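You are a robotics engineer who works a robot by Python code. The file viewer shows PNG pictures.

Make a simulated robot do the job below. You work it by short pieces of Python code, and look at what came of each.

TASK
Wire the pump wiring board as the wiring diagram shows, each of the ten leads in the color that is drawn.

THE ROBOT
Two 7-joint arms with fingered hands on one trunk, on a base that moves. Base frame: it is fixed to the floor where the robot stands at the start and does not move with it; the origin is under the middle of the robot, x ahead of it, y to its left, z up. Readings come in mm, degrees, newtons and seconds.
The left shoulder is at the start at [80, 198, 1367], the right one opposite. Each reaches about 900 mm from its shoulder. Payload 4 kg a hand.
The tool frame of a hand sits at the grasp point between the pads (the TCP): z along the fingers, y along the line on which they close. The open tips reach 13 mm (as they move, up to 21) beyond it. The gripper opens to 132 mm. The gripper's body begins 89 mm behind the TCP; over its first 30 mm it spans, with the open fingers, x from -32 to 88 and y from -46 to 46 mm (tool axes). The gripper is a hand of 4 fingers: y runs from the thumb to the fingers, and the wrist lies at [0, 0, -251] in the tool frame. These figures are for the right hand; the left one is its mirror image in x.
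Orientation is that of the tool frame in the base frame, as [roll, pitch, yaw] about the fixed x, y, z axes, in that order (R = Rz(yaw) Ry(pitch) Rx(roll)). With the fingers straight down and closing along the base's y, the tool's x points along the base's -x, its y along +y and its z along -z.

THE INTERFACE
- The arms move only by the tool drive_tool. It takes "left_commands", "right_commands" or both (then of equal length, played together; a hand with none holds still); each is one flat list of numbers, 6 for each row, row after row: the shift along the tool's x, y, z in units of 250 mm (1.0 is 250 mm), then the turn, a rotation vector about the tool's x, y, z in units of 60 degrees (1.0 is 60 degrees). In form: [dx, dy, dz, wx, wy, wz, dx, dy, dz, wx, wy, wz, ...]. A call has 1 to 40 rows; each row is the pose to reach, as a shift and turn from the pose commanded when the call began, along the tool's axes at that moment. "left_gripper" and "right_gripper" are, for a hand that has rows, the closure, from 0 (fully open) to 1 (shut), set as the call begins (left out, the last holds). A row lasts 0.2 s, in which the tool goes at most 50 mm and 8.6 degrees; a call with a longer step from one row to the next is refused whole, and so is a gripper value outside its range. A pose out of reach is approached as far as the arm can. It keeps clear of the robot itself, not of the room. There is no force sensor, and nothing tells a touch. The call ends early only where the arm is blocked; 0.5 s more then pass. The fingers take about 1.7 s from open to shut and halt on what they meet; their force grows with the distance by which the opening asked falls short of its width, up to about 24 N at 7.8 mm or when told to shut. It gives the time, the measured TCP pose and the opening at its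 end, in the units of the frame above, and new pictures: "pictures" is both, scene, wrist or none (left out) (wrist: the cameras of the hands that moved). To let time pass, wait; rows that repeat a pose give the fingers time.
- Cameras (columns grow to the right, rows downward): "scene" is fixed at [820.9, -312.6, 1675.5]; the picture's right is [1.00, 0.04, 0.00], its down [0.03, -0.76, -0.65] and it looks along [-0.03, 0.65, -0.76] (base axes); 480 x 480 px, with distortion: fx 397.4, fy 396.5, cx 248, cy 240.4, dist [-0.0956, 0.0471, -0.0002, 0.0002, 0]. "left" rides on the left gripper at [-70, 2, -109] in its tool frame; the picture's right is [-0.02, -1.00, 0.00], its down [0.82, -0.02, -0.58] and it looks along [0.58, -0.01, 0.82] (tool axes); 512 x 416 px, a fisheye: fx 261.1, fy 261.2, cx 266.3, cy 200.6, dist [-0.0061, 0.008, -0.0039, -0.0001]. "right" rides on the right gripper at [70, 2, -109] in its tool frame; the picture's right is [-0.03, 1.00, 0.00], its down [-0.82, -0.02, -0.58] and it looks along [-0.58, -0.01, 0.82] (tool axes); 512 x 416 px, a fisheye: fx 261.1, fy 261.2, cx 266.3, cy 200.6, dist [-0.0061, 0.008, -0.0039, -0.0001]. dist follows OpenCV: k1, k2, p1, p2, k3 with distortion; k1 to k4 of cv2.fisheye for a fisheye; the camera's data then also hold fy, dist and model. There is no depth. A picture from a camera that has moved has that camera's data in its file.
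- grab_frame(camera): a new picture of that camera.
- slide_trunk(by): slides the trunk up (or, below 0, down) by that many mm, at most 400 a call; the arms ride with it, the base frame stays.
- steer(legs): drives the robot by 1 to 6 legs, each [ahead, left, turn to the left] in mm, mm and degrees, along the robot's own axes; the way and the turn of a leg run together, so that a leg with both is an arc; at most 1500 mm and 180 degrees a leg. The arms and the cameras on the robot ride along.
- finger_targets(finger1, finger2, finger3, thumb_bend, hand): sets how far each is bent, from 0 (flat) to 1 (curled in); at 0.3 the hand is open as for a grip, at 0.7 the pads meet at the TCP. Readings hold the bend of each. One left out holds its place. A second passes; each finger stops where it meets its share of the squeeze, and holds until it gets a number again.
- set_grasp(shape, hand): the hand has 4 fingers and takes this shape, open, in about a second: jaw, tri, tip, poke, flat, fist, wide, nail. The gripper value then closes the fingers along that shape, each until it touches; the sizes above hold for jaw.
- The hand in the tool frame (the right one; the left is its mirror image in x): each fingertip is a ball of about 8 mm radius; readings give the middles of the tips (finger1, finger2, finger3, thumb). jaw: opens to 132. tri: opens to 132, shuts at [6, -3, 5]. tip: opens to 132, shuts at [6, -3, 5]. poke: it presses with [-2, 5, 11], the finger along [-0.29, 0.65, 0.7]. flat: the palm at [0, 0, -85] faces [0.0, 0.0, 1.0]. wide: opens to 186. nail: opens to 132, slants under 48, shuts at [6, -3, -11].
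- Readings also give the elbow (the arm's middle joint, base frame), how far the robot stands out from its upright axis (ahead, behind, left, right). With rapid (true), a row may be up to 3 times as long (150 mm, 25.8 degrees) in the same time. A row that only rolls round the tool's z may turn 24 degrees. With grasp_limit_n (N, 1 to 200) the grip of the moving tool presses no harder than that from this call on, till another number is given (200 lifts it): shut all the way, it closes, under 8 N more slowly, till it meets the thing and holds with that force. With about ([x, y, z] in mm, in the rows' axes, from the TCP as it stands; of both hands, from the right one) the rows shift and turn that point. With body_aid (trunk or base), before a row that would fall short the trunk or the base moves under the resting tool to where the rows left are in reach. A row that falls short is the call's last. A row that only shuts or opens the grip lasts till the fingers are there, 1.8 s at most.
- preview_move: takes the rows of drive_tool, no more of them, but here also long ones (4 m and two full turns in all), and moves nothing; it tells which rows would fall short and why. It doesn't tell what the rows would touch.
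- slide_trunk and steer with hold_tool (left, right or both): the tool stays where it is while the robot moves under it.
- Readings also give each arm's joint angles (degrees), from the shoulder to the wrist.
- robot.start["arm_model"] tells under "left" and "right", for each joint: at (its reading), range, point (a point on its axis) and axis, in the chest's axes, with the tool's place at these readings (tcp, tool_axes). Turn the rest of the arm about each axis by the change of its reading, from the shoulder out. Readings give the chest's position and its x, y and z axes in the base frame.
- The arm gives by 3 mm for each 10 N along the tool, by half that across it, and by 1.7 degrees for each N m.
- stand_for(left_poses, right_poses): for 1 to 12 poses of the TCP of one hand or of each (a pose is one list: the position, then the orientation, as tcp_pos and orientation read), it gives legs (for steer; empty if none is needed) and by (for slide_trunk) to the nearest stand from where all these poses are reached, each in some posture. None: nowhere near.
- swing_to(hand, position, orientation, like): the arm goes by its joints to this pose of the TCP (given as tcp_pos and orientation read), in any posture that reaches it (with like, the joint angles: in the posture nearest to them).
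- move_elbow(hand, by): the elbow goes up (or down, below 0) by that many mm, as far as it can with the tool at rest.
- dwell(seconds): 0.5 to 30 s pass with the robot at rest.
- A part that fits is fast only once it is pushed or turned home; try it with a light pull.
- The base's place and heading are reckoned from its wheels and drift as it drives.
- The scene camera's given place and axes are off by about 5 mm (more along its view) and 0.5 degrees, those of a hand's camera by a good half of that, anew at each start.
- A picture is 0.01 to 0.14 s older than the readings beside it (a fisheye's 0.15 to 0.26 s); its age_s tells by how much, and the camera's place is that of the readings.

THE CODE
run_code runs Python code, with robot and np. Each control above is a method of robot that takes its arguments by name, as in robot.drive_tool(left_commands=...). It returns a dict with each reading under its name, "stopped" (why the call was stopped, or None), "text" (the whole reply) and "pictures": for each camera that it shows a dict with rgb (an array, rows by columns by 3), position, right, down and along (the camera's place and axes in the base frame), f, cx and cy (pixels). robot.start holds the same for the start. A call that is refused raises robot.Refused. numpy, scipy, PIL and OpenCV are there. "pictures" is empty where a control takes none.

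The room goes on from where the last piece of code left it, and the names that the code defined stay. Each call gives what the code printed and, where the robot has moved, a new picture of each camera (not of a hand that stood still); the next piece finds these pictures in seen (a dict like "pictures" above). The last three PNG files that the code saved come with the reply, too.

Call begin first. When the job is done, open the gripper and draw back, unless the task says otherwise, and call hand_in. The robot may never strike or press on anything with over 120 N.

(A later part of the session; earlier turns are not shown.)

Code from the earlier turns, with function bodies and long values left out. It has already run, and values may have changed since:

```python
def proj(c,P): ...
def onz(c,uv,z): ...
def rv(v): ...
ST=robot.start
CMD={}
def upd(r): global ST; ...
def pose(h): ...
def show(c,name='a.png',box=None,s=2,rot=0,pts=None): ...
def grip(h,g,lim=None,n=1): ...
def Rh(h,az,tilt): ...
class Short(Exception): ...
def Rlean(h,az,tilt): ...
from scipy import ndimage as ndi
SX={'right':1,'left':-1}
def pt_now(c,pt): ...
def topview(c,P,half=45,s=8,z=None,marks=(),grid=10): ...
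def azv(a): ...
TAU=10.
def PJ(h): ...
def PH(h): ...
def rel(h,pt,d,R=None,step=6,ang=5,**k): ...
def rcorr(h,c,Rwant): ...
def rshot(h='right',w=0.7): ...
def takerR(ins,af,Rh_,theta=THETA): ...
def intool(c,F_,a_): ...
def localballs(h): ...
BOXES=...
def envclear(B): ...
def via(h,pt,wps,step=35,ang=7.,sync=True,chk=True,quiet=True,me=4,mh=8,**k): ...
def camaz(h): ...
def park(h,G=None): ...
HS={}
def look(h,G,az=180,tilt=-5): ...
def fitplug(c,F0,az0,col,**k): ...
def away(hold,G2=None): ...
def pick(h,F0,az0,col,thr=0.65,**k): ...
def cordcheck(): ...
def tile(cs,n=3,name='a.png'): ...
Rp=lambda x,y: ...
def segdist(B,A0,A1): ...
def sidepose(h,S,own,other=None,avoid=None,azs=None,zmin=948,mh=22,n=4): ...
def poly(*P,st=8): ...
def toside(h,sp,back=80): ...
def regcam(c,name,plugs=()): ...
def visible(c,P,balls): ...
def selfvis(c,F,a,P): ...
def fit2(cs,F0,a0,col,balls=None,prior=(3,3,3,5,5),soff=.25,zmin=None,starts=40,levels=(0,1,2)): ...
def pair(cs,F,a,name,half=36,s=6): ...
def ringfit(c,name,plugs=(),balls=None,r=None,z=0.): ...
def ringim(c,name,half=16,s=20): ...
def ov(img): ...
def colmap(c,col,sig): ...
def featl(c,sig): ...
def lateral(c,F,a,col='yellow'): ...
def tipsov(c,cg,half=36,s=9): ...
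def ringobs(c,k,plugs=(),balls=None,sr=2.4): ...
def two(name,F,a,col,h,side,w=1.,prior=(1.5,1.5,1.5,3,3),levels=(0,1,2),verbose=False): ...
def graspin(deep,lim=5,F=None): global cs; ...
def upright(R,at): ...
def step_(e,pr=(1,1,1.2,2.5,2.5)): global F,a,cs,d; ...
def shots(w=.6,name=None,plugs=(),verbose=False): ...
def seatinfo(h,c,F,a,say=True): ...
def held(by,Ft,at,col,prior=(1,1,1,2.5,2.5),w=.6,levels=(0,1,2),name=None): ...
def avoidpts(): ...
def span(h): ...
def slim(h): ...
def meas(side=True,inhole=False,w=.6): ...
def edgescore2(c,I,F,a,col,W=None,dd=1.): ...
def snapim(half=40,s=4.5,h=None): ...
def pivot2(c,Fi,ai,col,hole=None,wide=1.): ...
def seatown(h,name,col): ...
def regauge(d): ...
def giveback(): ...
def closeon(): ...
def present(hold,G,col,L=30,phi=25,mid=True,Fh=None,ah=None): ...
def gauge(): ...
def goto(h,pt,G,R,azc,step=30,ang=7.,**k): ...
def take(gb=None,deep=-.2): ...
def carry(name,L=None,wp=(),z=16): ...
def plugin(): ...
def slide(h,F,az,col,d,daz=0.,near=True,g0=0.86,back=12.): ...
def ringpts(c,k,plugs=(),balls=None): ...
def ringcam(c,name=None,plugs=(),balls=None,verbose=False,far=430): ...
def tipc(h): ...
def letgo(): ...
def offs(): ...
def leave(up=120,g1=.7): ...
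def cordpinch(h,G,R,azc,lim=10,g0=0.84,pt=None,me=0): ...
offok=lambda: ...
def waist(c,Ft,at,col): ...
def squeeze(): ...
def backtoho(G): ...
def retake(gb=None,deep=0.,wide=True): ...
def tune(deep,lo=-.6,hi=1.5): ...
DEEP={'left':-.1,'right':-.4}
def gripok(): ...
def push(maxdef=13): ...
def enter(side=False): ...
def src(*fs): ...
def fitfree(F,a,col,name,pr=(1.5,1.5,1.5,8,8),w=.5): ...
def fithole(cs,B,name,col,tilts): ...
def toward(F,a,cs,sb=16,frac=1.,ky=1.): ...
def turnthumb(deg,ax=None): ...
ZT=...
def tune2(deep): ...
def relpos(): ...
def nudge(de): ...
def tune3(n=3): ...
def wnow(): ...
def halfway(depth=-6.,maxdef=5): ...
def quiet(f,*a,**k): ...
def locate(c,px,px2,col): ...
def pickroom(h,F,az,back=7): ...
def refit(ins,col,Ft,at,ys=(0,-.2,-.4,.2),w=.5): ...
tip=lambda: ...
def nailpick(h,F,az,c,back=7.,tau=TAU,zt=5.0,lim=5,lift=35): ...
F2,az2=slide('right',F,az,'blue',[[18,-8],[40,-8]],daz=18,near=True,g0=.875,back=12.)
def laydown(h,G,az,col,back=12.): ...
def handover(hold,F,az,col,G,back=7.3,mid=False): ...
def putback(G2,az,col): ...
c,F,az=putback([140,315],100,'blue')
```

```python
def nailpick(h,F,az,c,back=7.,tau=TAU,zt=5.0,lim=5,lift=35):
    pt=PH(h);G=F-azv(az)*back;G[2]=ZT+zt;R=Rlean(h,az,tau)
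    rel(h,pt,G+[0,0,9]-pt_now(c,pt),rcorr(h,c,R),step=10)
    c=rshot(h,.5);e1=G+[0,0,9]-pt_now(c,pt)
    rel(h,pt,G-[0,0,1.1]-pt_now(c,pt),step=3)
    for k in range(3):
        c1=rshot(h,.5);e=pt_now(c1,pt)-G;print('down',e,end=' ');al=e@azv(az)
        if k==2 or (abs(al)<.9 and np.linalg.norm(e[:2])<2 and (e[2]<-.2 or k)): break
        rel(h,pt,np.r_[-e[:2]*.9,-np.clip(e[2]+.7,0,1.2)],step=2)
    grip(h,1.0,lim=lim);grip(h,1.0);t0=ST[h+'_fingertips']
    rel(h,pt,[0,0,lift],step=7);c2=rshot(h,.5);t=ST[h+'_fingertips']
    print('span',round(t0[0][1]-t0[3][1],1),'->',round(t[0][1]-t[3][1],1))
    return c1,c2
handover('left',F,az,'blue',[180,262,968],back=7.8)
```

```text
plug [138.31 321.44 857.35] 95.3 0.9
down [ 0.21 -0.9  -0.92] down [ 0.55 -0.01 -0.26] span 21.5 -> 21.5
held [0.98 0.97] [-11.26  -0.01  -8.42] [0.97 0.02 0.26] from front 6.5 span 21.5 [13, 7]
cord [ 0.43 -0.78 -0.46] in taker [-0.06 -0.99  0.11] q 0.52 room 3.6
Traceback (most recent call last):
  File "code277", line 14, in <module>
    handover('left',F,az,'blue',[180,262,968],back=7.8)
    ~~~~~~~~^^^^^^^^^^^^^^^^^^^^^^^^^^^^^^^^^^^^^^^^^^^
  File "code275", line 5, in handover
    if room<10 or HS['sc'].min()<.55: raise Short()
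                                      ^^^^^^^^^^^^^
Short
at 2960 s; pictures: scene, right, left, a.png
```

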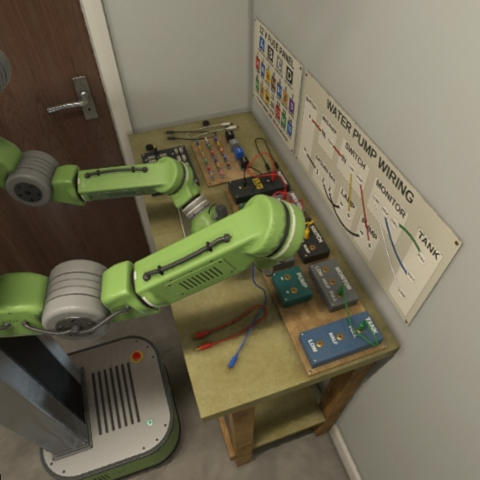

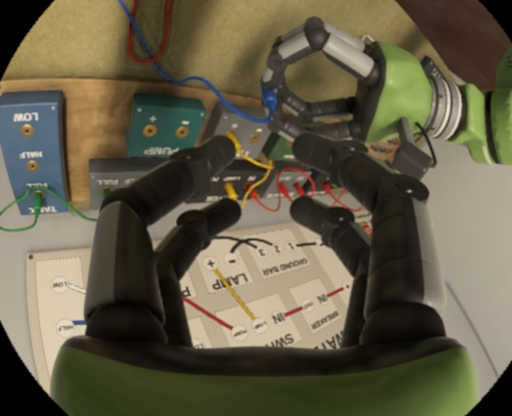

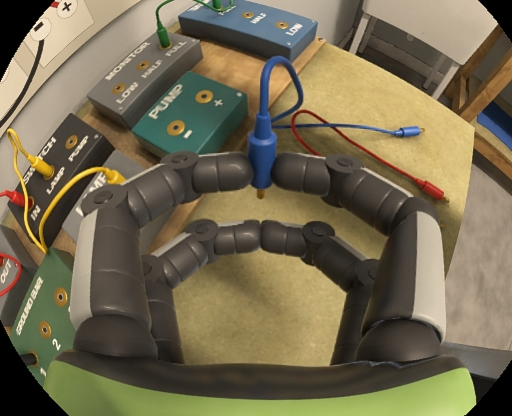

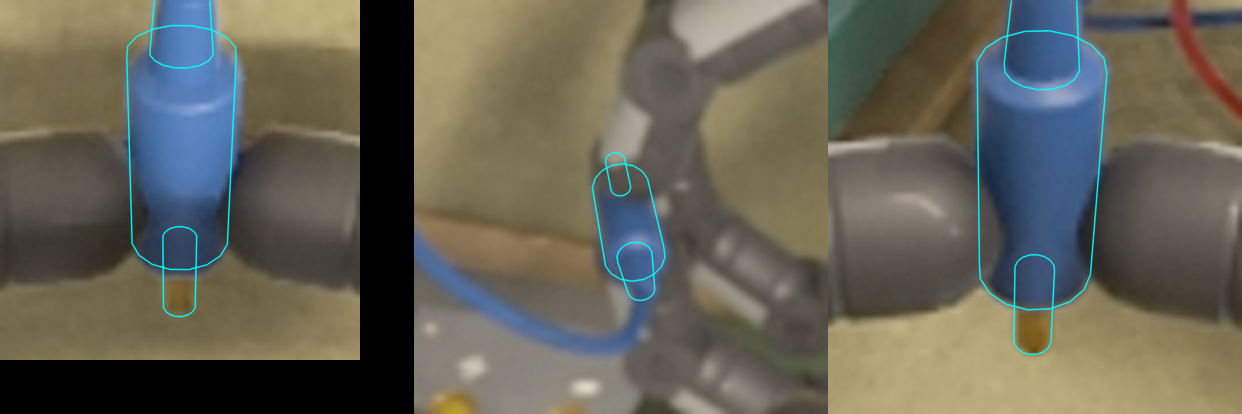

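```python
def sweepin(side=1,ds=14.,up=7.):
    "side=+1: come down on the camera side of the cord and push it toward the far pair"
    hold,ins,col=HS['hold'],HS['ins'],HS['col'];Fh,ah,Ff,af=HS['Fh'],HS['ah'],HS['Ff'],HS['af'];pt=PJ(ins)
    gb=float(np.clip((Fh-PH(hold))@ah+10.3,17.3,19.5));Rt2=takerR(ins,af,HS['cs'][hold]['T'][1]);ex=Rt2[:,0]*SX[ins];ex=ex-af*(ex@af);ex/=np.linalg.norm(ex)
    G=Ff-af*gb;grip(ins,.80,lim=200)
    via(ins,pt,[(G-af*55+ex*ds*side,Rt2)],step=12,mh=-2)
    cs,Ff,af,sc=held(hold,Fh,ah,col,(1,1,1,3,3),w=.5,levels=(1,2));Fh,ah=intool(cs[hold],Ff,af);G=Ff-af*gb;HS.update(Fh=Fh,ah=ah,Ff=Ff,af=af,cs=cs);print('near',sc,Fh.round(1))
    rel(ins,pt,G-af*up+ex*ds*side-pt_now(cs[ins],pt),rcorr(ins,cs[ins],Rt2),step=7);c1=rshot(ins,.5)
    rel(ins,pt,-ex*ds*side+af*up*.3,step=4);rel(ins,pt,af*up*.7,step=4);c2=rshot(ins,.5)
    return [np.array(show(k,None,(166,70,366,270),2)) for k in(c1,c2)]
ims=sweepin();ims+=retake(deep=DEEP['right']);tile(ims,3)
```

```text
near [0.92 0.94] [-11.4  -0.3  -8.7]
  off 0.8 side -0.7 along -0.7 turn 2 [0.94 0.88] [6, 4] [-11.3  -0.1  -8.4] [0.98 0.   0.21]
  off 0.1 side -1.8 along 0.5 turn 2 [0.96 0.84] [6, 4] [-11.5  -0.2  -8. ] [ 0.99 -0.02  0.17]
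  off -0.3 side -0.6 along 0.2 turn 3 [0.95 0.88] [7, 6] [-11.5  -0.4  -7.9] [ 0.99 -0.02  0.14]
at 2973 s; pictures: scene, right, a.png
```

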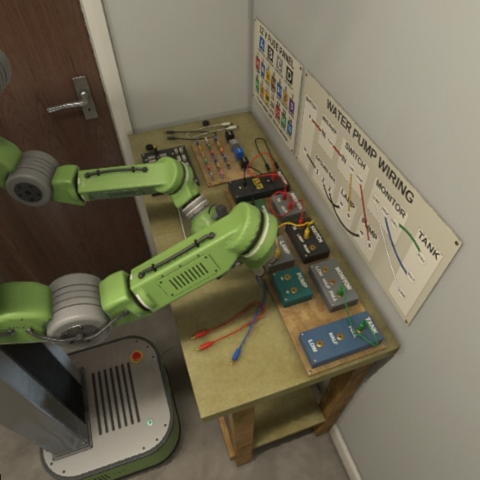

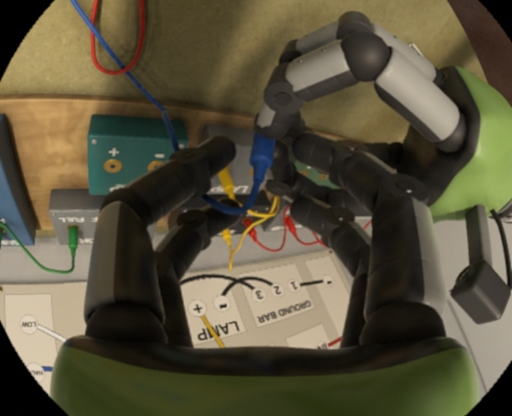

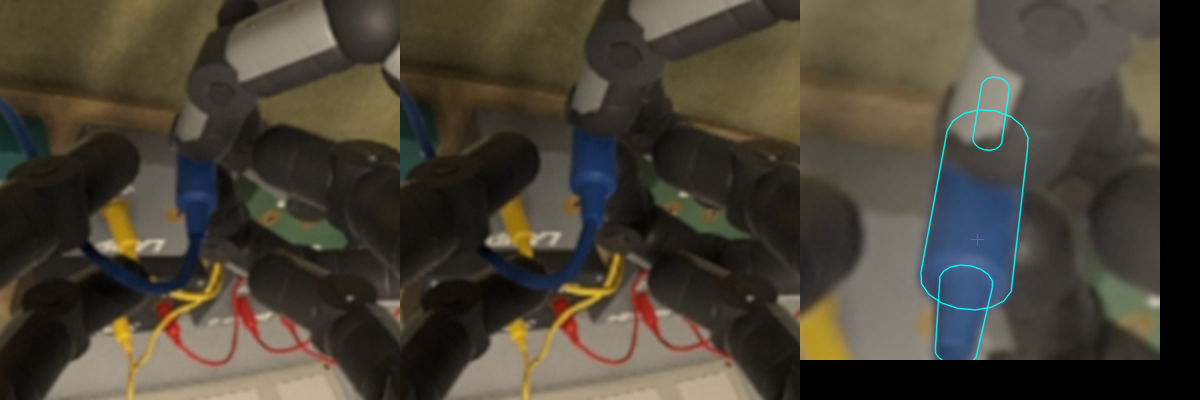

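```python
ims=squeeze();ims+=tune3(3);tile(ims,4)
```

```text
span 20.6 holder shift 0.7 waist (np.float64(0.61), np.float64(0.2))
at 2978 s; pictures: scene, right, a.png
```

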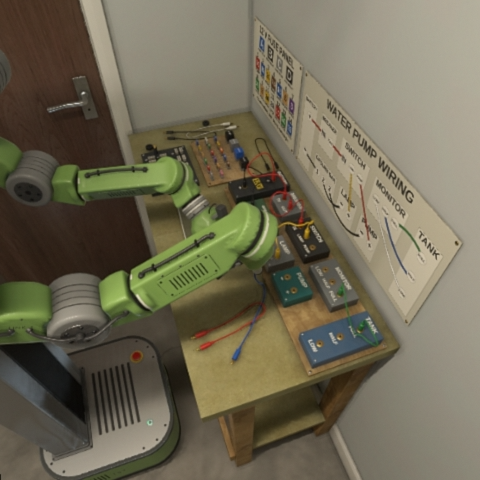

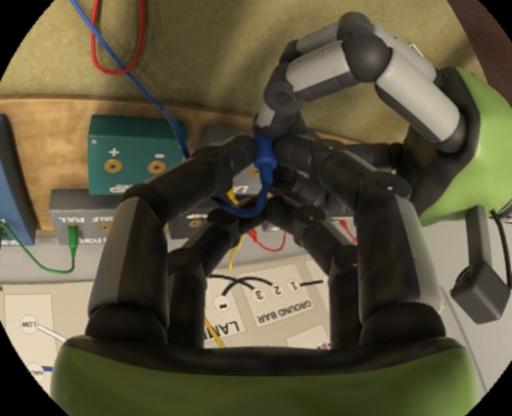

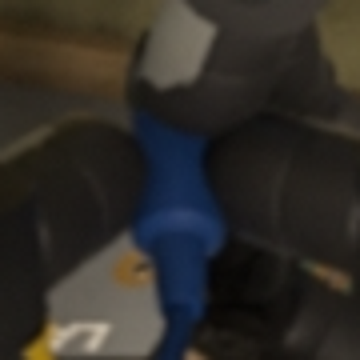

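```python
def tosocket(name,L=None,wp=(),G2=None):
    ins,hold,col=HS['ins'],HS['hold'],HS['col']
    ims=letgo();w=wnow()
    if not .48<=w<=.72 or abs(offs())>1.6: tile(ims);raise Short()
    grip(ins,1.0,lim=10)
    away(hold,G2 if G2 is not None else np.array([150,480,1030.]) if hold=='left' else np.array([150,230,1030.]))
    ims.append(carry(name,L=L,wp=wp));print('waist',waist(HS['c'],HS['Fi'],HS['ai'],col));tile(ims,3)
def insert():
    ins,col=HS['ins'],HS['col'];grip(ins,1.0,lim=24,n=2);quiet(meas,False,False,.5);w=waist(HS['c'],HS['Fi'],HS['ai'],col)[0];print('waist',w)
    if not .45<w<.74: tile([snapim()]);raise Short()
    ims=quiet(enter,False);tile(ims,4)
    if not HS['good']: raise Short()
    ims+=quiet(push);tile(ims,4)
    if not HS['good'] or HS['proud']>1.2: raise Short()
tosocket('MHALF')
```

```text
span 20.6 offset -1.9 from front 16.7 axis [0.44 0.01 0.9 ]
[0.84 0.83] [11, 5] 20.6
waist 0.57 span 20.6
Traceback (most recent call last):
  File "code280", line 15, in <module>
    tosocket('MHALF')
    ~~~~~~~~^^^^^^^^^
  File "code280", line 4, in tosocket
    if not .48<=w<=.72 or abs(offs())>1.6: tile(ims);raise Short()
                                                     ^^^^^^^^^^^^^
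Short
at 2983 s; pictures: scene, left, a.png
```

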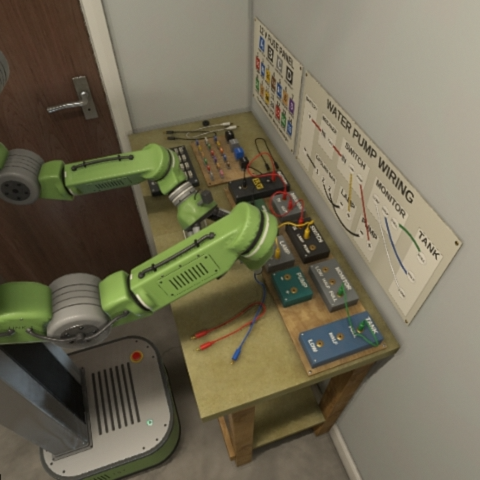

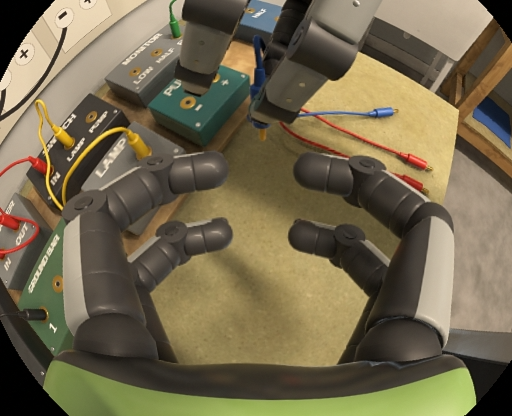

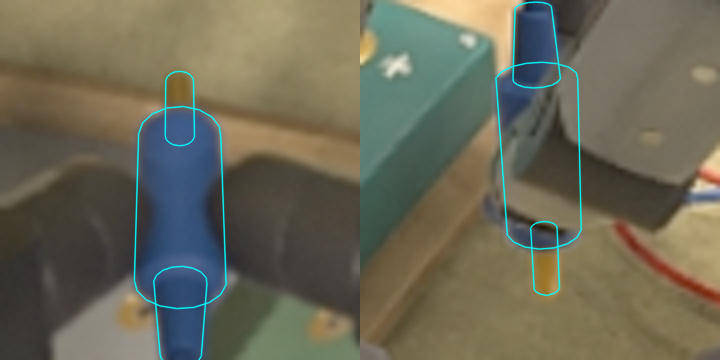

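```python
giveback()
ims=retake(deep=-.1);ims+=squeeze();tile(ims,4)
```

```text
span 20.6 offset -1.9 from front 16.6 axis [0.44 0.   0.9 ]
  e [ 21.6 -35.8 -15.3]
span 20.6 offset -2.0 from front 16.7 axis [0.43 0.01 0.91]
  e [ 0.1 -0.   1.6]
span 20.6 offset -2.3 from front 16.7 axis [0.42 0.   0.91]
  e [ 0.1 -0.3  0.9]
holder span 21.1
  off -2.3 side -0.8 along -0.4 turn 5 [0.91 0.87] [6, 2] [-12.   -1.7  -7.1] [ 0.98 -0.03  0.17]
  off 0.4 side -1.1 along -0.6 turn 1 [0.83 0.89] [7, 3] [-11.9  -1.9  -7.4] [ 0.99 -0.03  0.14]
  off 0.3 side -1.3 along -0.4 turn 1 [0.84 0.89] [7, 3] [-11.9  -2.1  -7.5] [ 0.99 -0.04  0.12]
  off 0.9 side -0.3 along -0.8 turn 1 [0.86 0.91] [7, 3] [-11.6  -2.3  -6.9] [ 1.   -0.04  0.07]
  off -0.2 side -1.0 along 0.1 turn 1 [0.87 0.92] [7, 4] [-11.7  -2.3  -6.9] [ 1.   -0.04  0.07]
  span 19.9 holder shift 0.0 waist (np.float64(0.69), np.float64(1.2))
at 3006 s; pictures: scene, right, left, a.png
```

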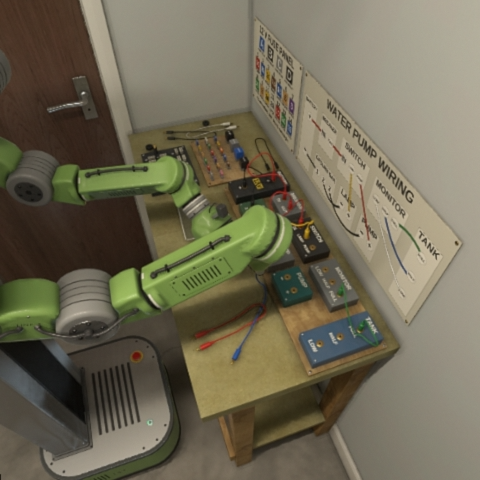

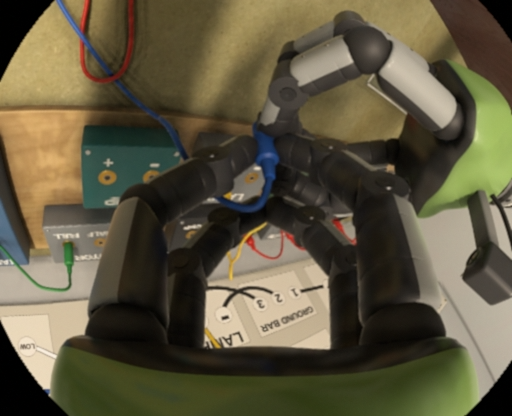

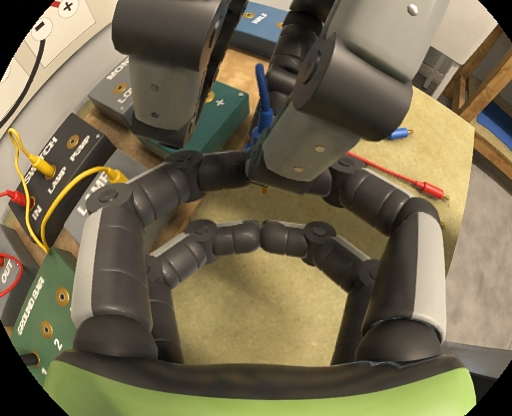

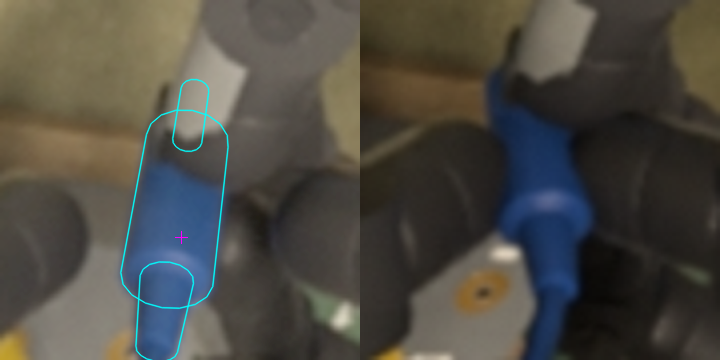

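```python
tosocket('MHALF')
```

```text
span 19.2 offset 0.1 from front 16.8 axis [ 0.39 -0.07  0.92]
[0.91 0.74] [10, 4] 19.8
waist 0.64 span 19.2
 tip [ 1.3  2.5 15.2]  tilt [-1.  1.] err [ 1.9  2.3 -0.6] fit 0.63 n [7] span 21.1 offset 0.1 from front 16.9 axis [ 0.4  -0.05  0.91]
waist (np.float64(0.69), np.float64(1.1))
at 3021 s; pictures: scene, right, left, a.png
```

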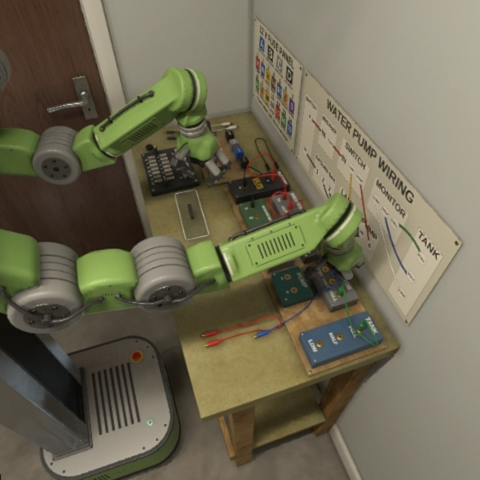

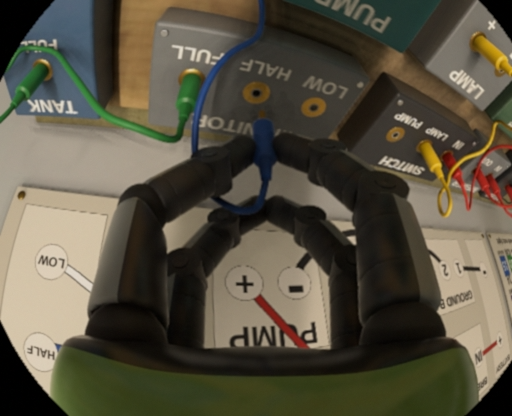

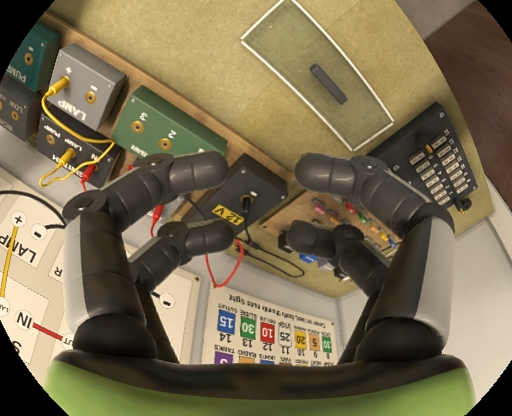

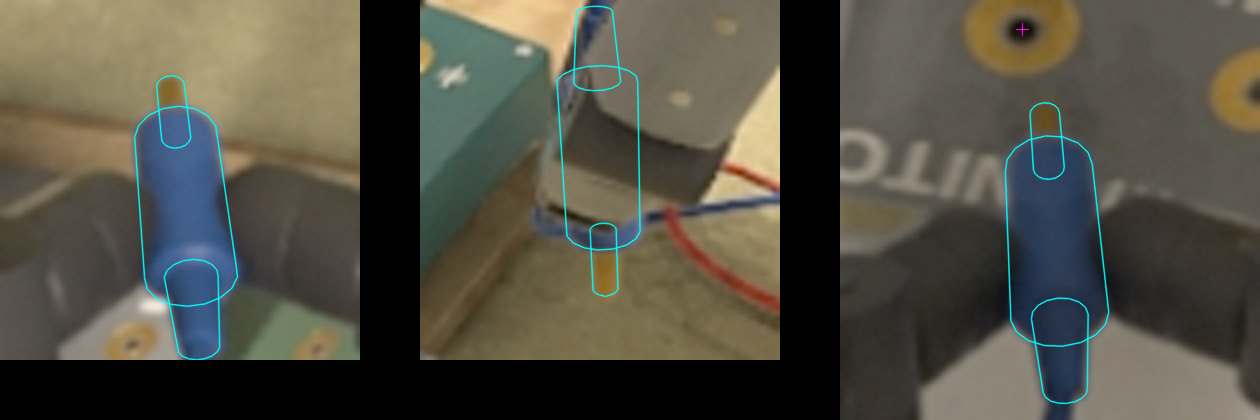

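```python
insert()
```

```text
tip [ 1.2 2.5 15.5] tilt [-1. 1.3] err [ 1.9 2.3 -0.5] 0.65 20.1 0.1 16.8

waist 0.62
 tip [-0.1 -2.2 3.9] tilt [-0.6 0.1] err [2.3 0.3 0.1] 0.71 20.1 0.1 16.8
 tip [-0.1 -0. 1.3] tilt [-0.6 0.1] err [ 0.7 -1. -1.5] 0.71 20.1 0.1 16.8
 tip [-0.4 -0.9 0.7] tilt [-0.6 0.1] err [ 0.5 -0.6 -0.3] 0.72 20.1 0.1 16.8
 tip [ 0.1 -0.1 -1.5] tilt [-0.7 -0. ] err [ 0.7 -1. -1.6] 0.70 20.1 0.1 16.8
 tip [-0.1 0.3 -2.5] tilt [0.1 0.1] err [ 1.5 0.1 -0.2] 0.72 20.1 0.0 16.8

 tip [ 0. -0. -3.5] tilt [-0.4 -0.7] err [ 0.7 -0.5 0.8] 0.71 20.1 0.0 16.4
 tip [-0. -0.1 -5.9] tilt [ 0. -1.] err [-0. -0.2 0.5] 0.71 20.1 -0.1 16.2
 tip [-0. -0.2 -6.8] tilt [-0.5 -1.4] err [1.9 0.9 0.6] 0.72 20.1 -0.0 16.1
 tip [-0.1 -0.2 -7.4] tilt [-1.9 -1.7] err [2.3 0.3 4.2] 0.71 20.1 0.1 15.9
 tip [-0.3 -0.2 -7.8] tilt [-1.7 -1. ] err [2.3 0.2 6.4] 0.72 20.1 -0.0 15.8
 tip [ -0.6 -0. -10.3] tilt [-3.9 0. ] err [ 2.6 -0. 6.6] 0.72 20.1 0.2 15.5
 tip [ -0.6 -0.2 -11.2] tilt [-3.1 -0.9] err [2.4 0.1 8. ] 0.68 20.1 0.1 15.4
 tip [ -0.5 -0.3 -11.9] tilt [-2. -1.1] err [1.9 0.1 8.2] 0.66 20.1 -0.1 15.4
MHALF proud 0.2 tilt [-0.4 0.6] [0.74] 7
at 3042 s; pictures: scene, right, a.png
```

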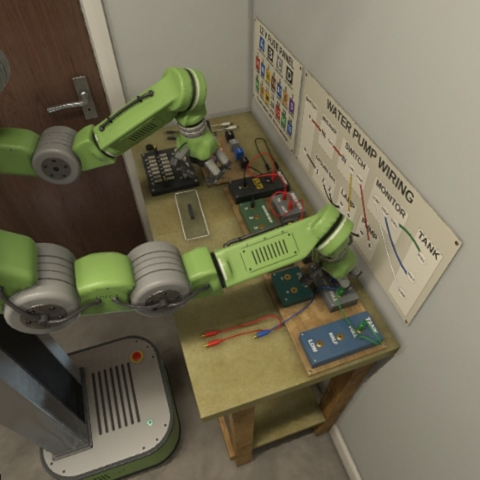

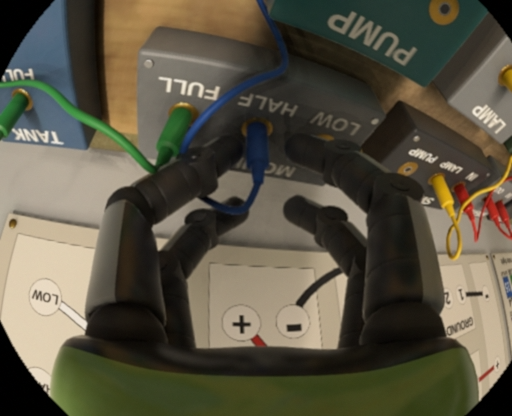

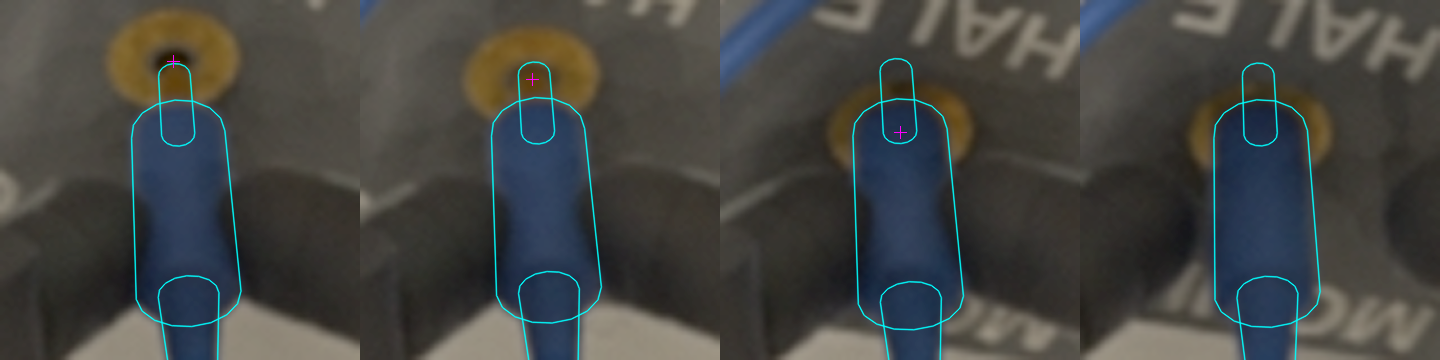

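```python
def leave2(g1=.82):
    ins=HS['ins'];z=CMD[ins][1][:,2];grip(ins,g1,lim=200);rel(ins,PJ(ins),-z*28,step=6);grip(ins,.62,lim=200);rel(ins,PJ(ins),-z*42,step=7);c=rshot(ins,.5);return c
c1=leave2();rel('right',PJ('right'),-CMD['right'][1][:,2]*50,step=10)
c=look('right',np.array([150,140,1020.]),180,-1)
tile([c1['rgb'],c['rgb'],topview(c,[140,140],100,2.8)])
```

```text
at 3053 s; pictures: scene, right, a.png
```

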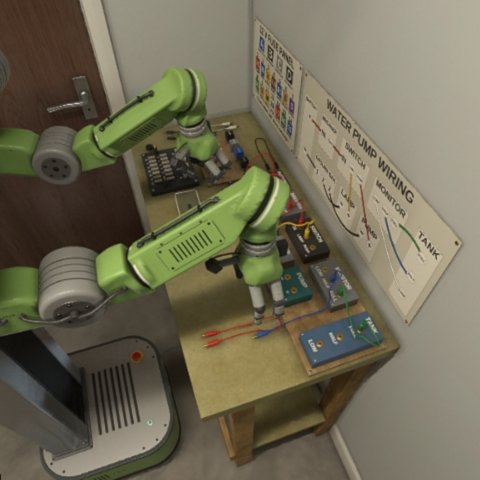

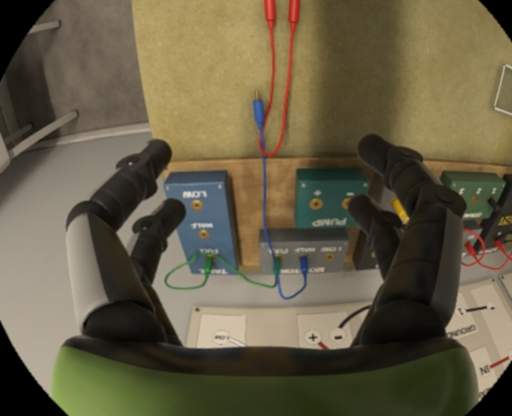

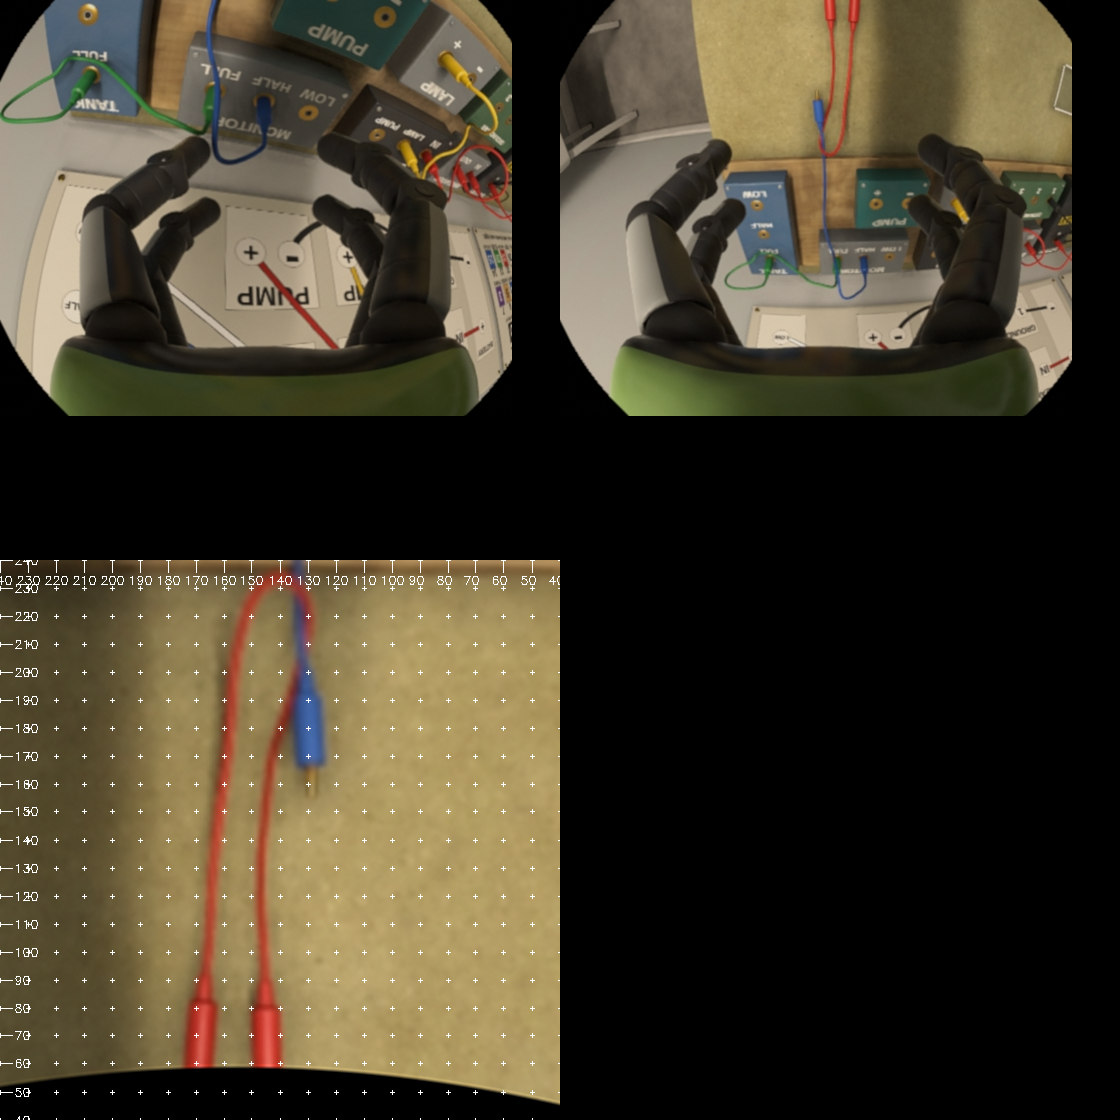

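```python
c=look('right',np.array([90,160,985.]),180,-1)
Fl,azl,s1=fitplug(c,np.array([58,169,ZT+5.3]),180,'red');Fr,azr,s2=fitplug(c,np.array([56,145,ZT+5.3]),180,'red');print(Fl,azl,s1,Fr,azr,s2)
tile([topview(c,[70,160],50,5,marks=[Fl,Fr])])
if min(s1,s2)<.6 or abs(Fl[1]-Fr[1])<15: raise Short()
azl%=360
F2,az2=slide('right',Fl+[0,3,0],azl,'red',[[3,25],[12,55]],daz=-22,near=True,g0=.875,back=12.)
c=rshot('right',.6);print(F2,az2)
tile([c['rgb'],topview(c,F2[:2],80,3,marks=[F2,Fl])])
```

```text
[ 59.03 168.05 857.35] 177.13923947061596 0.9130871168142454 [ 56.71 143.32 857.35] 183.18550677088007 0.9091896178828331
cage [-0.95  0.35  1.41] [[17.7, 9.7, 5.1], [-18.3, 6.7, 4.6], [-17.7, -5.0, 5.1], [19.6, -8.7, 4.3]]
!! short right [ 69.95 234.26 899.8 ] [  2.28   2.   -17.01] [-0.08 -0.18 -0.04] [-9.2, -34.1, 90.0, 36.4, 56.6, -131.7, 173.5]
['right hand out of reach, approached as far as the arm can: row 4 (row 4: joint 3, 7 at its end (1 is at the shoulder); short by 9.0 mm and 0.0 degrees)', "right joints allow a turn about the tool's z of: [0.0, -360.0]"]
Traceback (most recent call last):
  File "code286", line 6, in <module>
    F2,az2=slide('right',Fl+[0,3,0],azl,'red',[[3,25],[12,55]],daz=-22,near=True,g0=.875,back=12.)
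           ~~~~~^^^^^^^^^^^^^^^^^^^^^^^^^^^^^^^^^^^^^^^^^^^^^^^^^^^^^^^^^^^^^^^^^^^^^^^^^^^^^^^^^^
  File "code190", line 6, in slide
    via(h,pt,wps,step=7,ang=5,sync=False,me=-4);grip(h,0.85,lim=200);rel(h,pt,[0,0,45],step=10)
                                                                     ~~~^^^^^^^^^^^^^^^^^^^^^^^
  File "code42", line 4, in rel
    P0,R0=CMD[h];return run(h,ptpath(h,pt,[(P0+R0@pt+np.array(d,float),R)],step,ang),quiet=True,**k)
                        ~~~^^^^^^^^^^^^^^^^^^^^^^^^^^^^^^^^^^^^^^^^^^^^^^^^^^^^^^^^^^^^^^^^^^^^^^^^^
  File "code12", line 15, in run
    print('!! short',h,pose(h)[0],e,a,ST[h+'_joint angles']);print([l for l in r['text'].split('\n') if not l.startswith(('left_','right_','chest','time','trunk t','robot x','stands'))]);resync(h);raise Short()
                                                                                                                                                                                                     ^^^^^^^^^^^^^
Short
at 3074 s; pictures: scene, right, a.png
```

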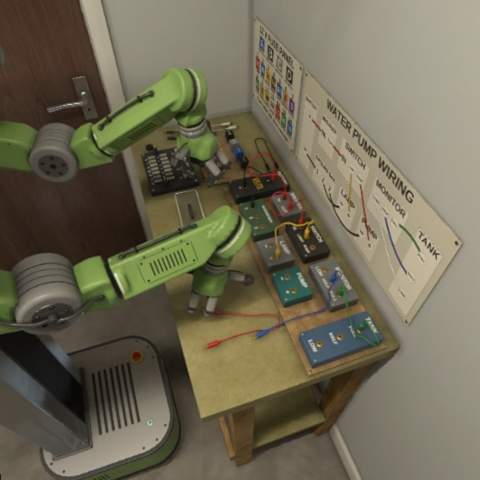

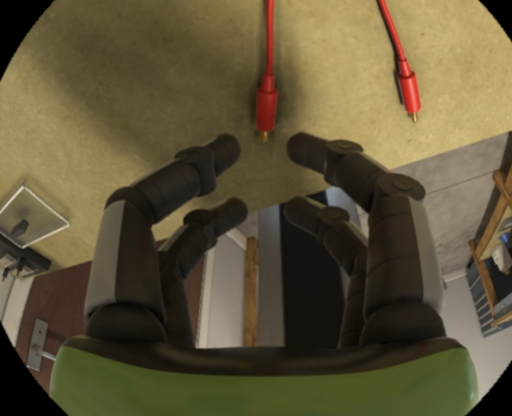

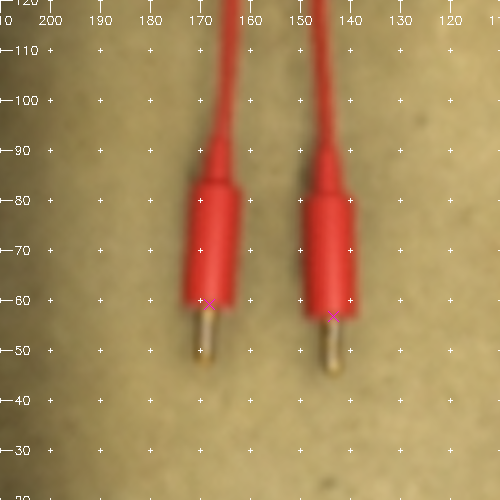

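```python
h='right';c=rshot(h,.5);F,az=locate(c,(266,127),(268,92),'red');az%=360
P0,R0=pose(h);via(h,PJ(h),[(P0+R0@PJ(h)+[5,0,25],Rlean(h,178,10))],step=10,me=0)
upd(robot.set_grasp(shape='nail',hand=h));grip(h,.845,lim=200)
azh=max(az,168);R=Rlean(h,azh,TAU);G=np.r_[F[:2]-azv(az)[:2]*12,ZT+36];via(h,PH(h),[(G,R)],step=15)
c=rshot(h);F,az,sc=fitplug(c,F,az,'red');az%=360;print(F,az,sc,ST['right_joint angles'])
Fp=F-azv(az)*12+azv(azh)*12
c1,c2=nailpick(h,Fp,azh,c,back=12.,lift=20)
tile([c1['rgb'],c2['rgb']])
if span(h)<17: raise Short()
for G,a_ in(([85,190,905.],180),([100,130,910.],200),([125,68,895.],220)):
    via(h,PH(h),[(np.array(G),Rlean(h,a_,TAU))],step=12,ang=7,me=0)
c,F,az=laydown(h,[125,62],220,'red')
c=look(h,np.array([160,120,1000.]),90,-1)
tile([c['rgb'],topview(c,[150,120],100,3)])
```

```text
plug [ 77.8 230.3 857.4] 149.6 0.89
[ 76.43 230.28 857.35] 150.08950983046194 0.8996316922044035 [-11.1, -36.9, 85.7, 45.1, 50.0, -128.5, 159.5]
down [ 0.6  -0.95 -0.35] span 22.8 -> 21.8
laid [115.9  48.7 857.4] 237.7 0.84
at 3103 s; pictures: scene, right, a.png
```

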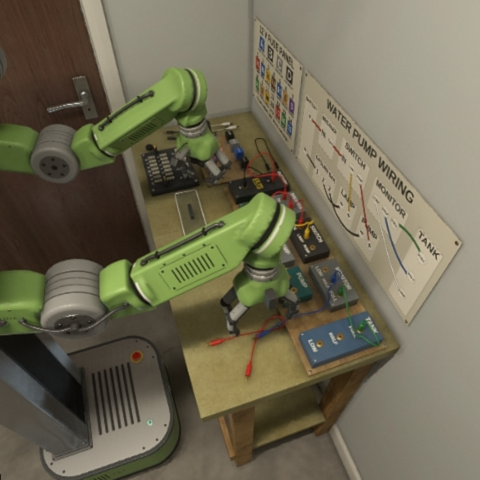

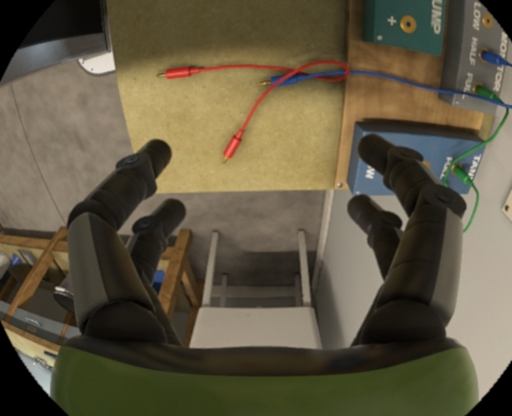

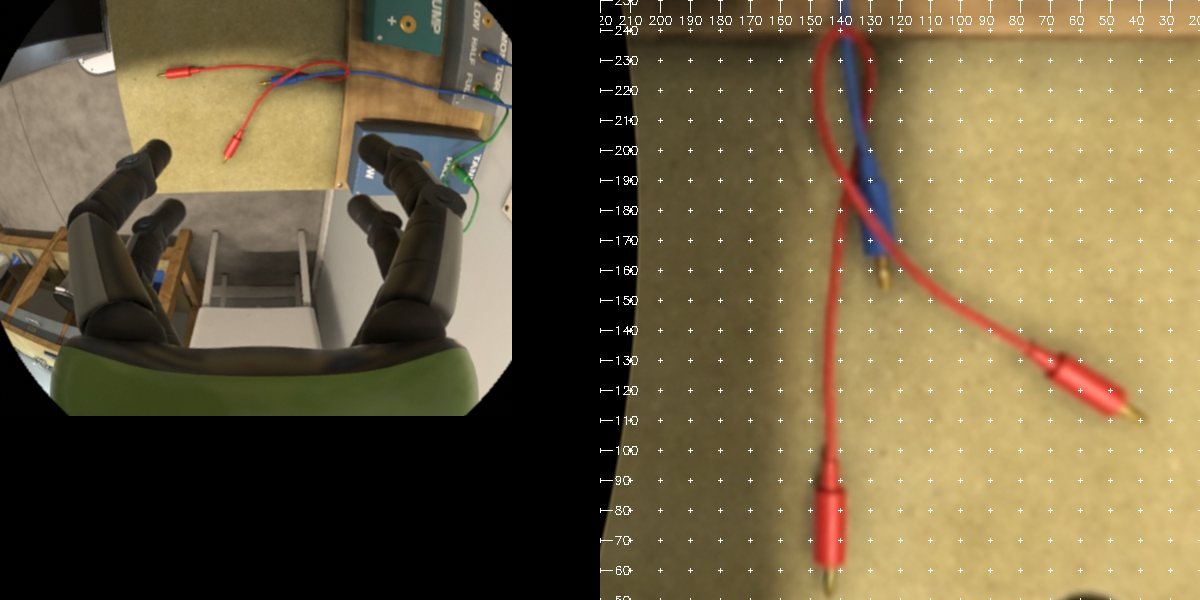

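```python
cA=c
upd(robot.set_grasp(shape='jaw',hand=h));grip(h,.87,lim=200)
R=Rlean(h,0,15);goto(h,PJ(h),np.array([270,133,935.]),R,180);cB=ringcam(rshot(h,.6))
def cordxy(c,col,n,z,u0,du=14):
    us=np.arange(u0-du,u0+du,.25);Q=np.c_[np.full(len(us),n),us,np.full(len(us),z)];uv=proj(c,Q);v=ndi.map_coordinates(colmap(c,col,.6),[uv[:,1],uv[:,0]],order=1);k=v>(v.max()+np.median(v))/2;return us[k].mean()
for n_ in(250,260,272,290,305):
    print(n_,[(z,round(cordxy(cA,'blue',n_,z,135),1),round(cordxy(cB,'blue',n_,z,135),1)) for z in(864,872,880,888)])
tile([cB['rgb']])
```

```text
250 [(864, np.float64(139.9), np.float64(140.8)), (872, np.float64(141.2), np.float64(140.6)), (880, np.float64(142.2), np.float64(140.5)), (888, np.float64(143.4), np.float64(140.2))]
260 [(864, np.float64(140.1), np.float64(141.1)), (872, np.float64(141.2), np.float64(140.9)), (880, np.float64(142.2), np.float64(140.5)), (888, np.float64(143.0), np.float64(140.0))]
272 [(864, np.float64(139.8), np.float64(140.9)), (872, np.float64(140.5), np.float64(140.4)), (880, np.float64(141.4), np.float64(139.8)), (888, np.float64(142.0), np.float64(139.1))]
290 [(864, np.float64(137.9), np.float64(139.2)), (872, np.float64(138.5), np.float64(138.2)), (880, np.float64(139.1), np.float64(137.4)), (888, np.float64(139.8), np.float64(136.5))]
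305 [(864, np.float64(136.0), np.float64(137.0)), (872, np.float64(136.5), np.float64(136.0)), (880, np.float64(137.2), np.float64(135.4)), (888, np.float64(137.9), np.float64(134.6))]
at 3110 s; pictures: scene, right, a.png
```

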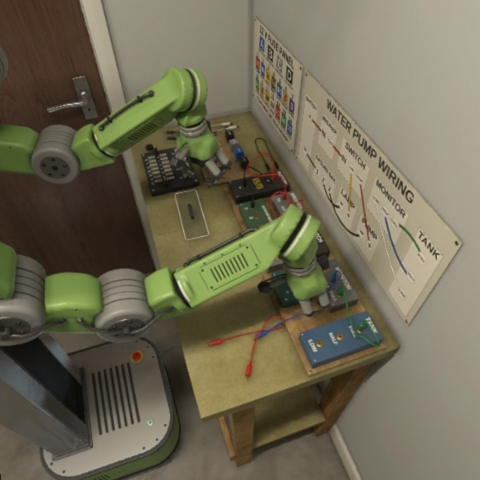

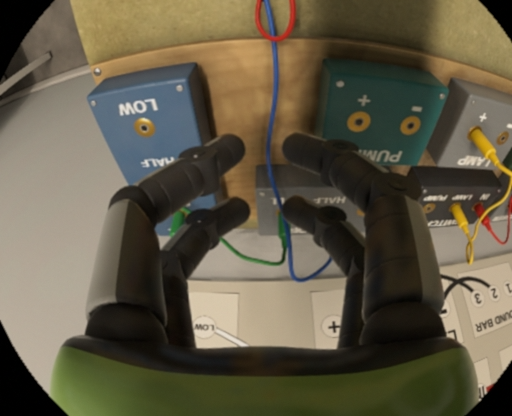

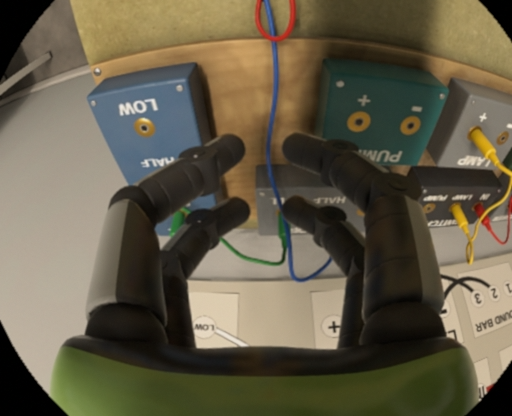

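```python
grip(h,.89,lim=200);print(span(h),BOXES)
for n_ in(256,266):
  for u_ in(134,137):
    for roll in(0,8,14):
      R=rv(np.radians(roll)*np.array([1.,0,0]))@Rlean(h,0,18);G=np.array([n_,u_,872.])
      L_=localballs(h);Bw=np.c_[L_[:,:3]@R.T+G-R@PJ(h),L_[:,3]];print(n_,u_,roll,R[:,2].round(2),envclear(Bw),envclear(Bw[Bw[:,2]>880]))
```

```text
27.9 [((0, 465), (0, 1030), 852), ((238, 440), (5, 625), 862), ((248, 425), (15, 615), 892), ((20, 215), (645, 905), 895), ((240, 385), (640, 905), 905), ((85, 162), (445, 645), 860), ((115, 135), (515, 590), 878)]
256 134 0 [ 0.31 -0.   -0.95] (np.float64(-9.25), 'box2') (np.float64(-9.25), 'box2')
256 134 8 [ 0.31  0.13 -0.94] (np.float64(-9.5), 'box2') (np.float64(-9.5), 'box2')
256 134 14 [ 0.31  0.23 -0.92] (np.float64(-9.5), 'box2') (np.float64(-9.5), 'box2')
256 137 0 [ 0.31 -0.   -0.95] (np.float64(-9.25), 'box2') (np.float64(-9.25), 'box2')
256 137 8 [ 0.31  0.13 -0.94] (np.float64(-9.5), 'box2') (np.float64(-9.5), 'box2')
256 137 14 [ 0.31  0.23 -0.92] (np.float64(-9.5), 'box2') (np.float64(-9.5), 'box2')
266 134 0 [ 0.31 -0.   -0.95] (np.float64(-9.25), 'box2') (np.float64(-9.25), 'box2')
266 134 8 [ 0.31  0.13 -0.94] (np.float64(-9.5), 'box2') (np.float64(-9.5), 'box2')
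266 134 14 [ 0.31  0.23 -0.92] (np.float64(-10.0), 'box2') (np.float64(-10.0), 'box2')
266 137 0 [ 0.31 -0.   -0.95] (np.float64(-9.25), 'box2') (np.float64(-9.25), 'box2')
266 137 8 [ 0.31  0.13 -0.94] (np.float64(-9.5), 'box2') (np.float64(-9.5), 'box2')
266 137 14 [ 0.31  0.23 -0.92] (np.float64(-10.0), 'box2') (np.float64(-10.0), 'box2')
at 3111 s; pictures: scene
```

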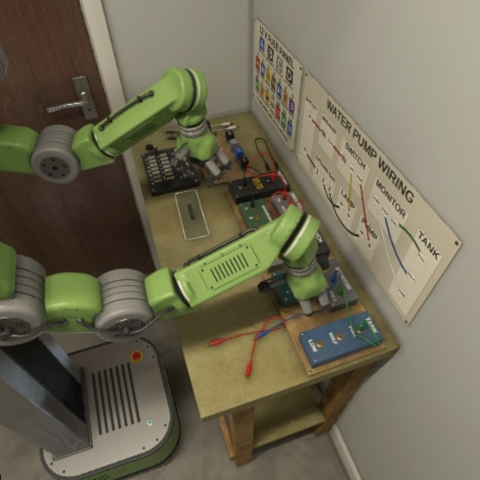

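```python
print(onz(cB,np.array([[323,59],[317,135],[446,85],[198,63],[256,165]],float),891.).round(1))
def boxd(Bw,n_,u_,z):
    P,r=Bw[:,:3],Bw[:,3];d=np.c_[np.maximum(np.maximum(n_[0]-P[:,0],P[:,0]-n_[1]),0),np.maximum(np.maximum(u_[0]-P[:,1],P[:,1]-u_[1]),0),np.maximum(P[:,2]-z,0)];return round(float(np.min(np.linalg.norm(d,axis=1)-r)),1)
for n_ in(256,266):
  for u_ in(134,137):
    for roll in(0,10,18):
      R=rv(np.radians(roll)*np.array([1.,0,0]))@Rlean(h,0,18);G=np.array([n_,u_,873.])
      L_=localballs(h);Bw=np.c_[L_[:,:3]@R.T+G-R@PJ(h),L_[:,3]];print(n_,u_,roll,boxd(Bw,(252,322),(171,258),891),boxd(Bw,(252,420),(15,88),891),boxd(Bw,(238,440),(5,625),862))
```

```text
[[241.4 166.3 891. ]
 [295.1 167.6 891. ]
 [248.1 252.6 891. ]
 [241.3  97.3 891. ]
 [321.5 125.6 891. ]]
256 134 0 -5.7 1.2 3.0
256 134 10 -1.2 -2.7 1.9
256 134 18 3.0 -4.7 -0.4
256 137 0 -7.3 3.9 3.0
256 137 10 -4.1 -1.2 1.9
256 137 18 0.4 -3.9 -0.4
266 134 0 -6.3 0.7 3.0
266 134 10 -1.2 -5.0 1.9
266 134 18 3.0 -10.0 -0.4
266 137 0 -9.0 3.5 3.0
266 137 10 -4.1 -3.4 1.9
266 137 18 0.4 -8.3 -0.4
at 3111 s; pictures: none, as the robot has not moved
```

```python
via(h,PJ(h),[(np.array([230,125,975.]),None)],step=15,me=0)
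ims=pick('right',[115.9,48.7,ZT+5.3],237.7,'red',back=8.);tile(ims)
for G,a_ in(([115,110,915.],215),([110,190,930.],195),([120,260,950.],190)):
    via(h,PH(h),[(np.array(G),Rlean(h,a_,TAU))],step=10,ang=7,me=0)
c=rshot(h,.6);cl=rshot('left',.5);print(span(h));tile([c['rgb'],cl['rgb']])
```

```text
plug [114.66  49.23 857.35] 237.1 0.85
down [ 0.36  1.06 -1.19] down [ 0.17  0.77 -0.44] span 22.8 -> 22.1
21.700000000000003
at 3136 s; pictures: scene, right, a.png
```

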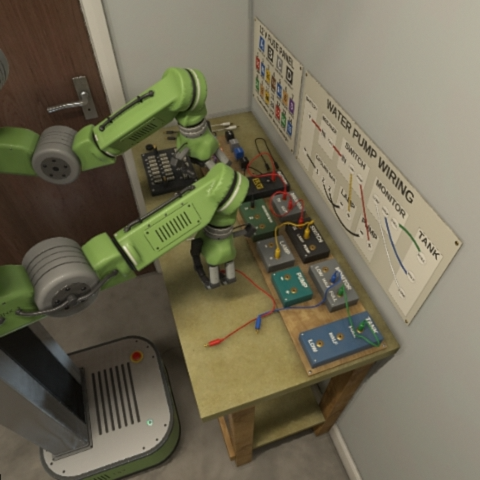

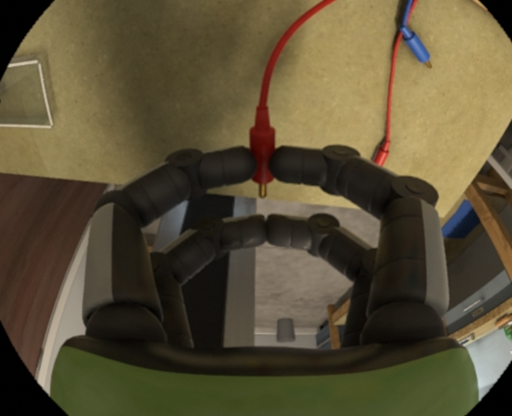

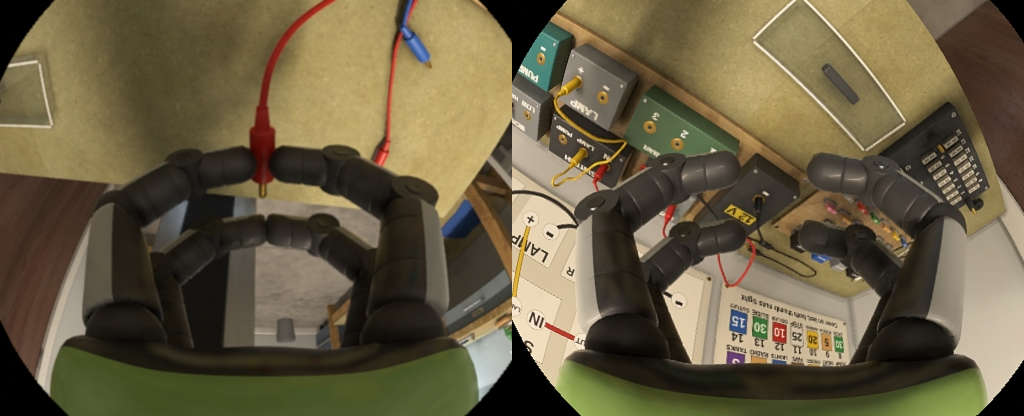

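```python
via(h,PH(h),[(np.array([110,290,1020.]),Rlean(h,200,TAU))],step=8,ang=7,me=0)
c=rshot(h,.8);s_=robot.grab_frame(camera='scene')['pictures']['scene'];print(span(h));tile([c['rgb'],show(s_,None,(170,230,330,380),3)])
```

```text
PREVIEW right 11 right hand would fall short: row 8, 9, 10, 11 (row 8: joint 3, 6 at its end (1 is at the shoulder); short by 6.0 mm and 1.0 degrees; the last pose is in reach with the trunk moved by 50.0 mm; with body_aid the robot looks for a place from which the rows are in reach)
Traceback (most recent call last):
  File "code292", line 1, in <module>
    via(h,PH(h),[(np.array([110,290,1020.]),Rlean(h,200,TAU))],step=8,ang=7,me=0)
    ~~~^^^^^^^^^^^^^^^^^^^^^^^^^^^^^^^^^^^^^^^^^^^^^^^^^^^^^^^^^^^^^^^^^^^^^^^^^^
  File "code61", line 27, in via
    if chk and not check(h,ps): raise Short()
                                ^^^^^^^^^^^^^
Short
at 3136 s; pictures: scene
```

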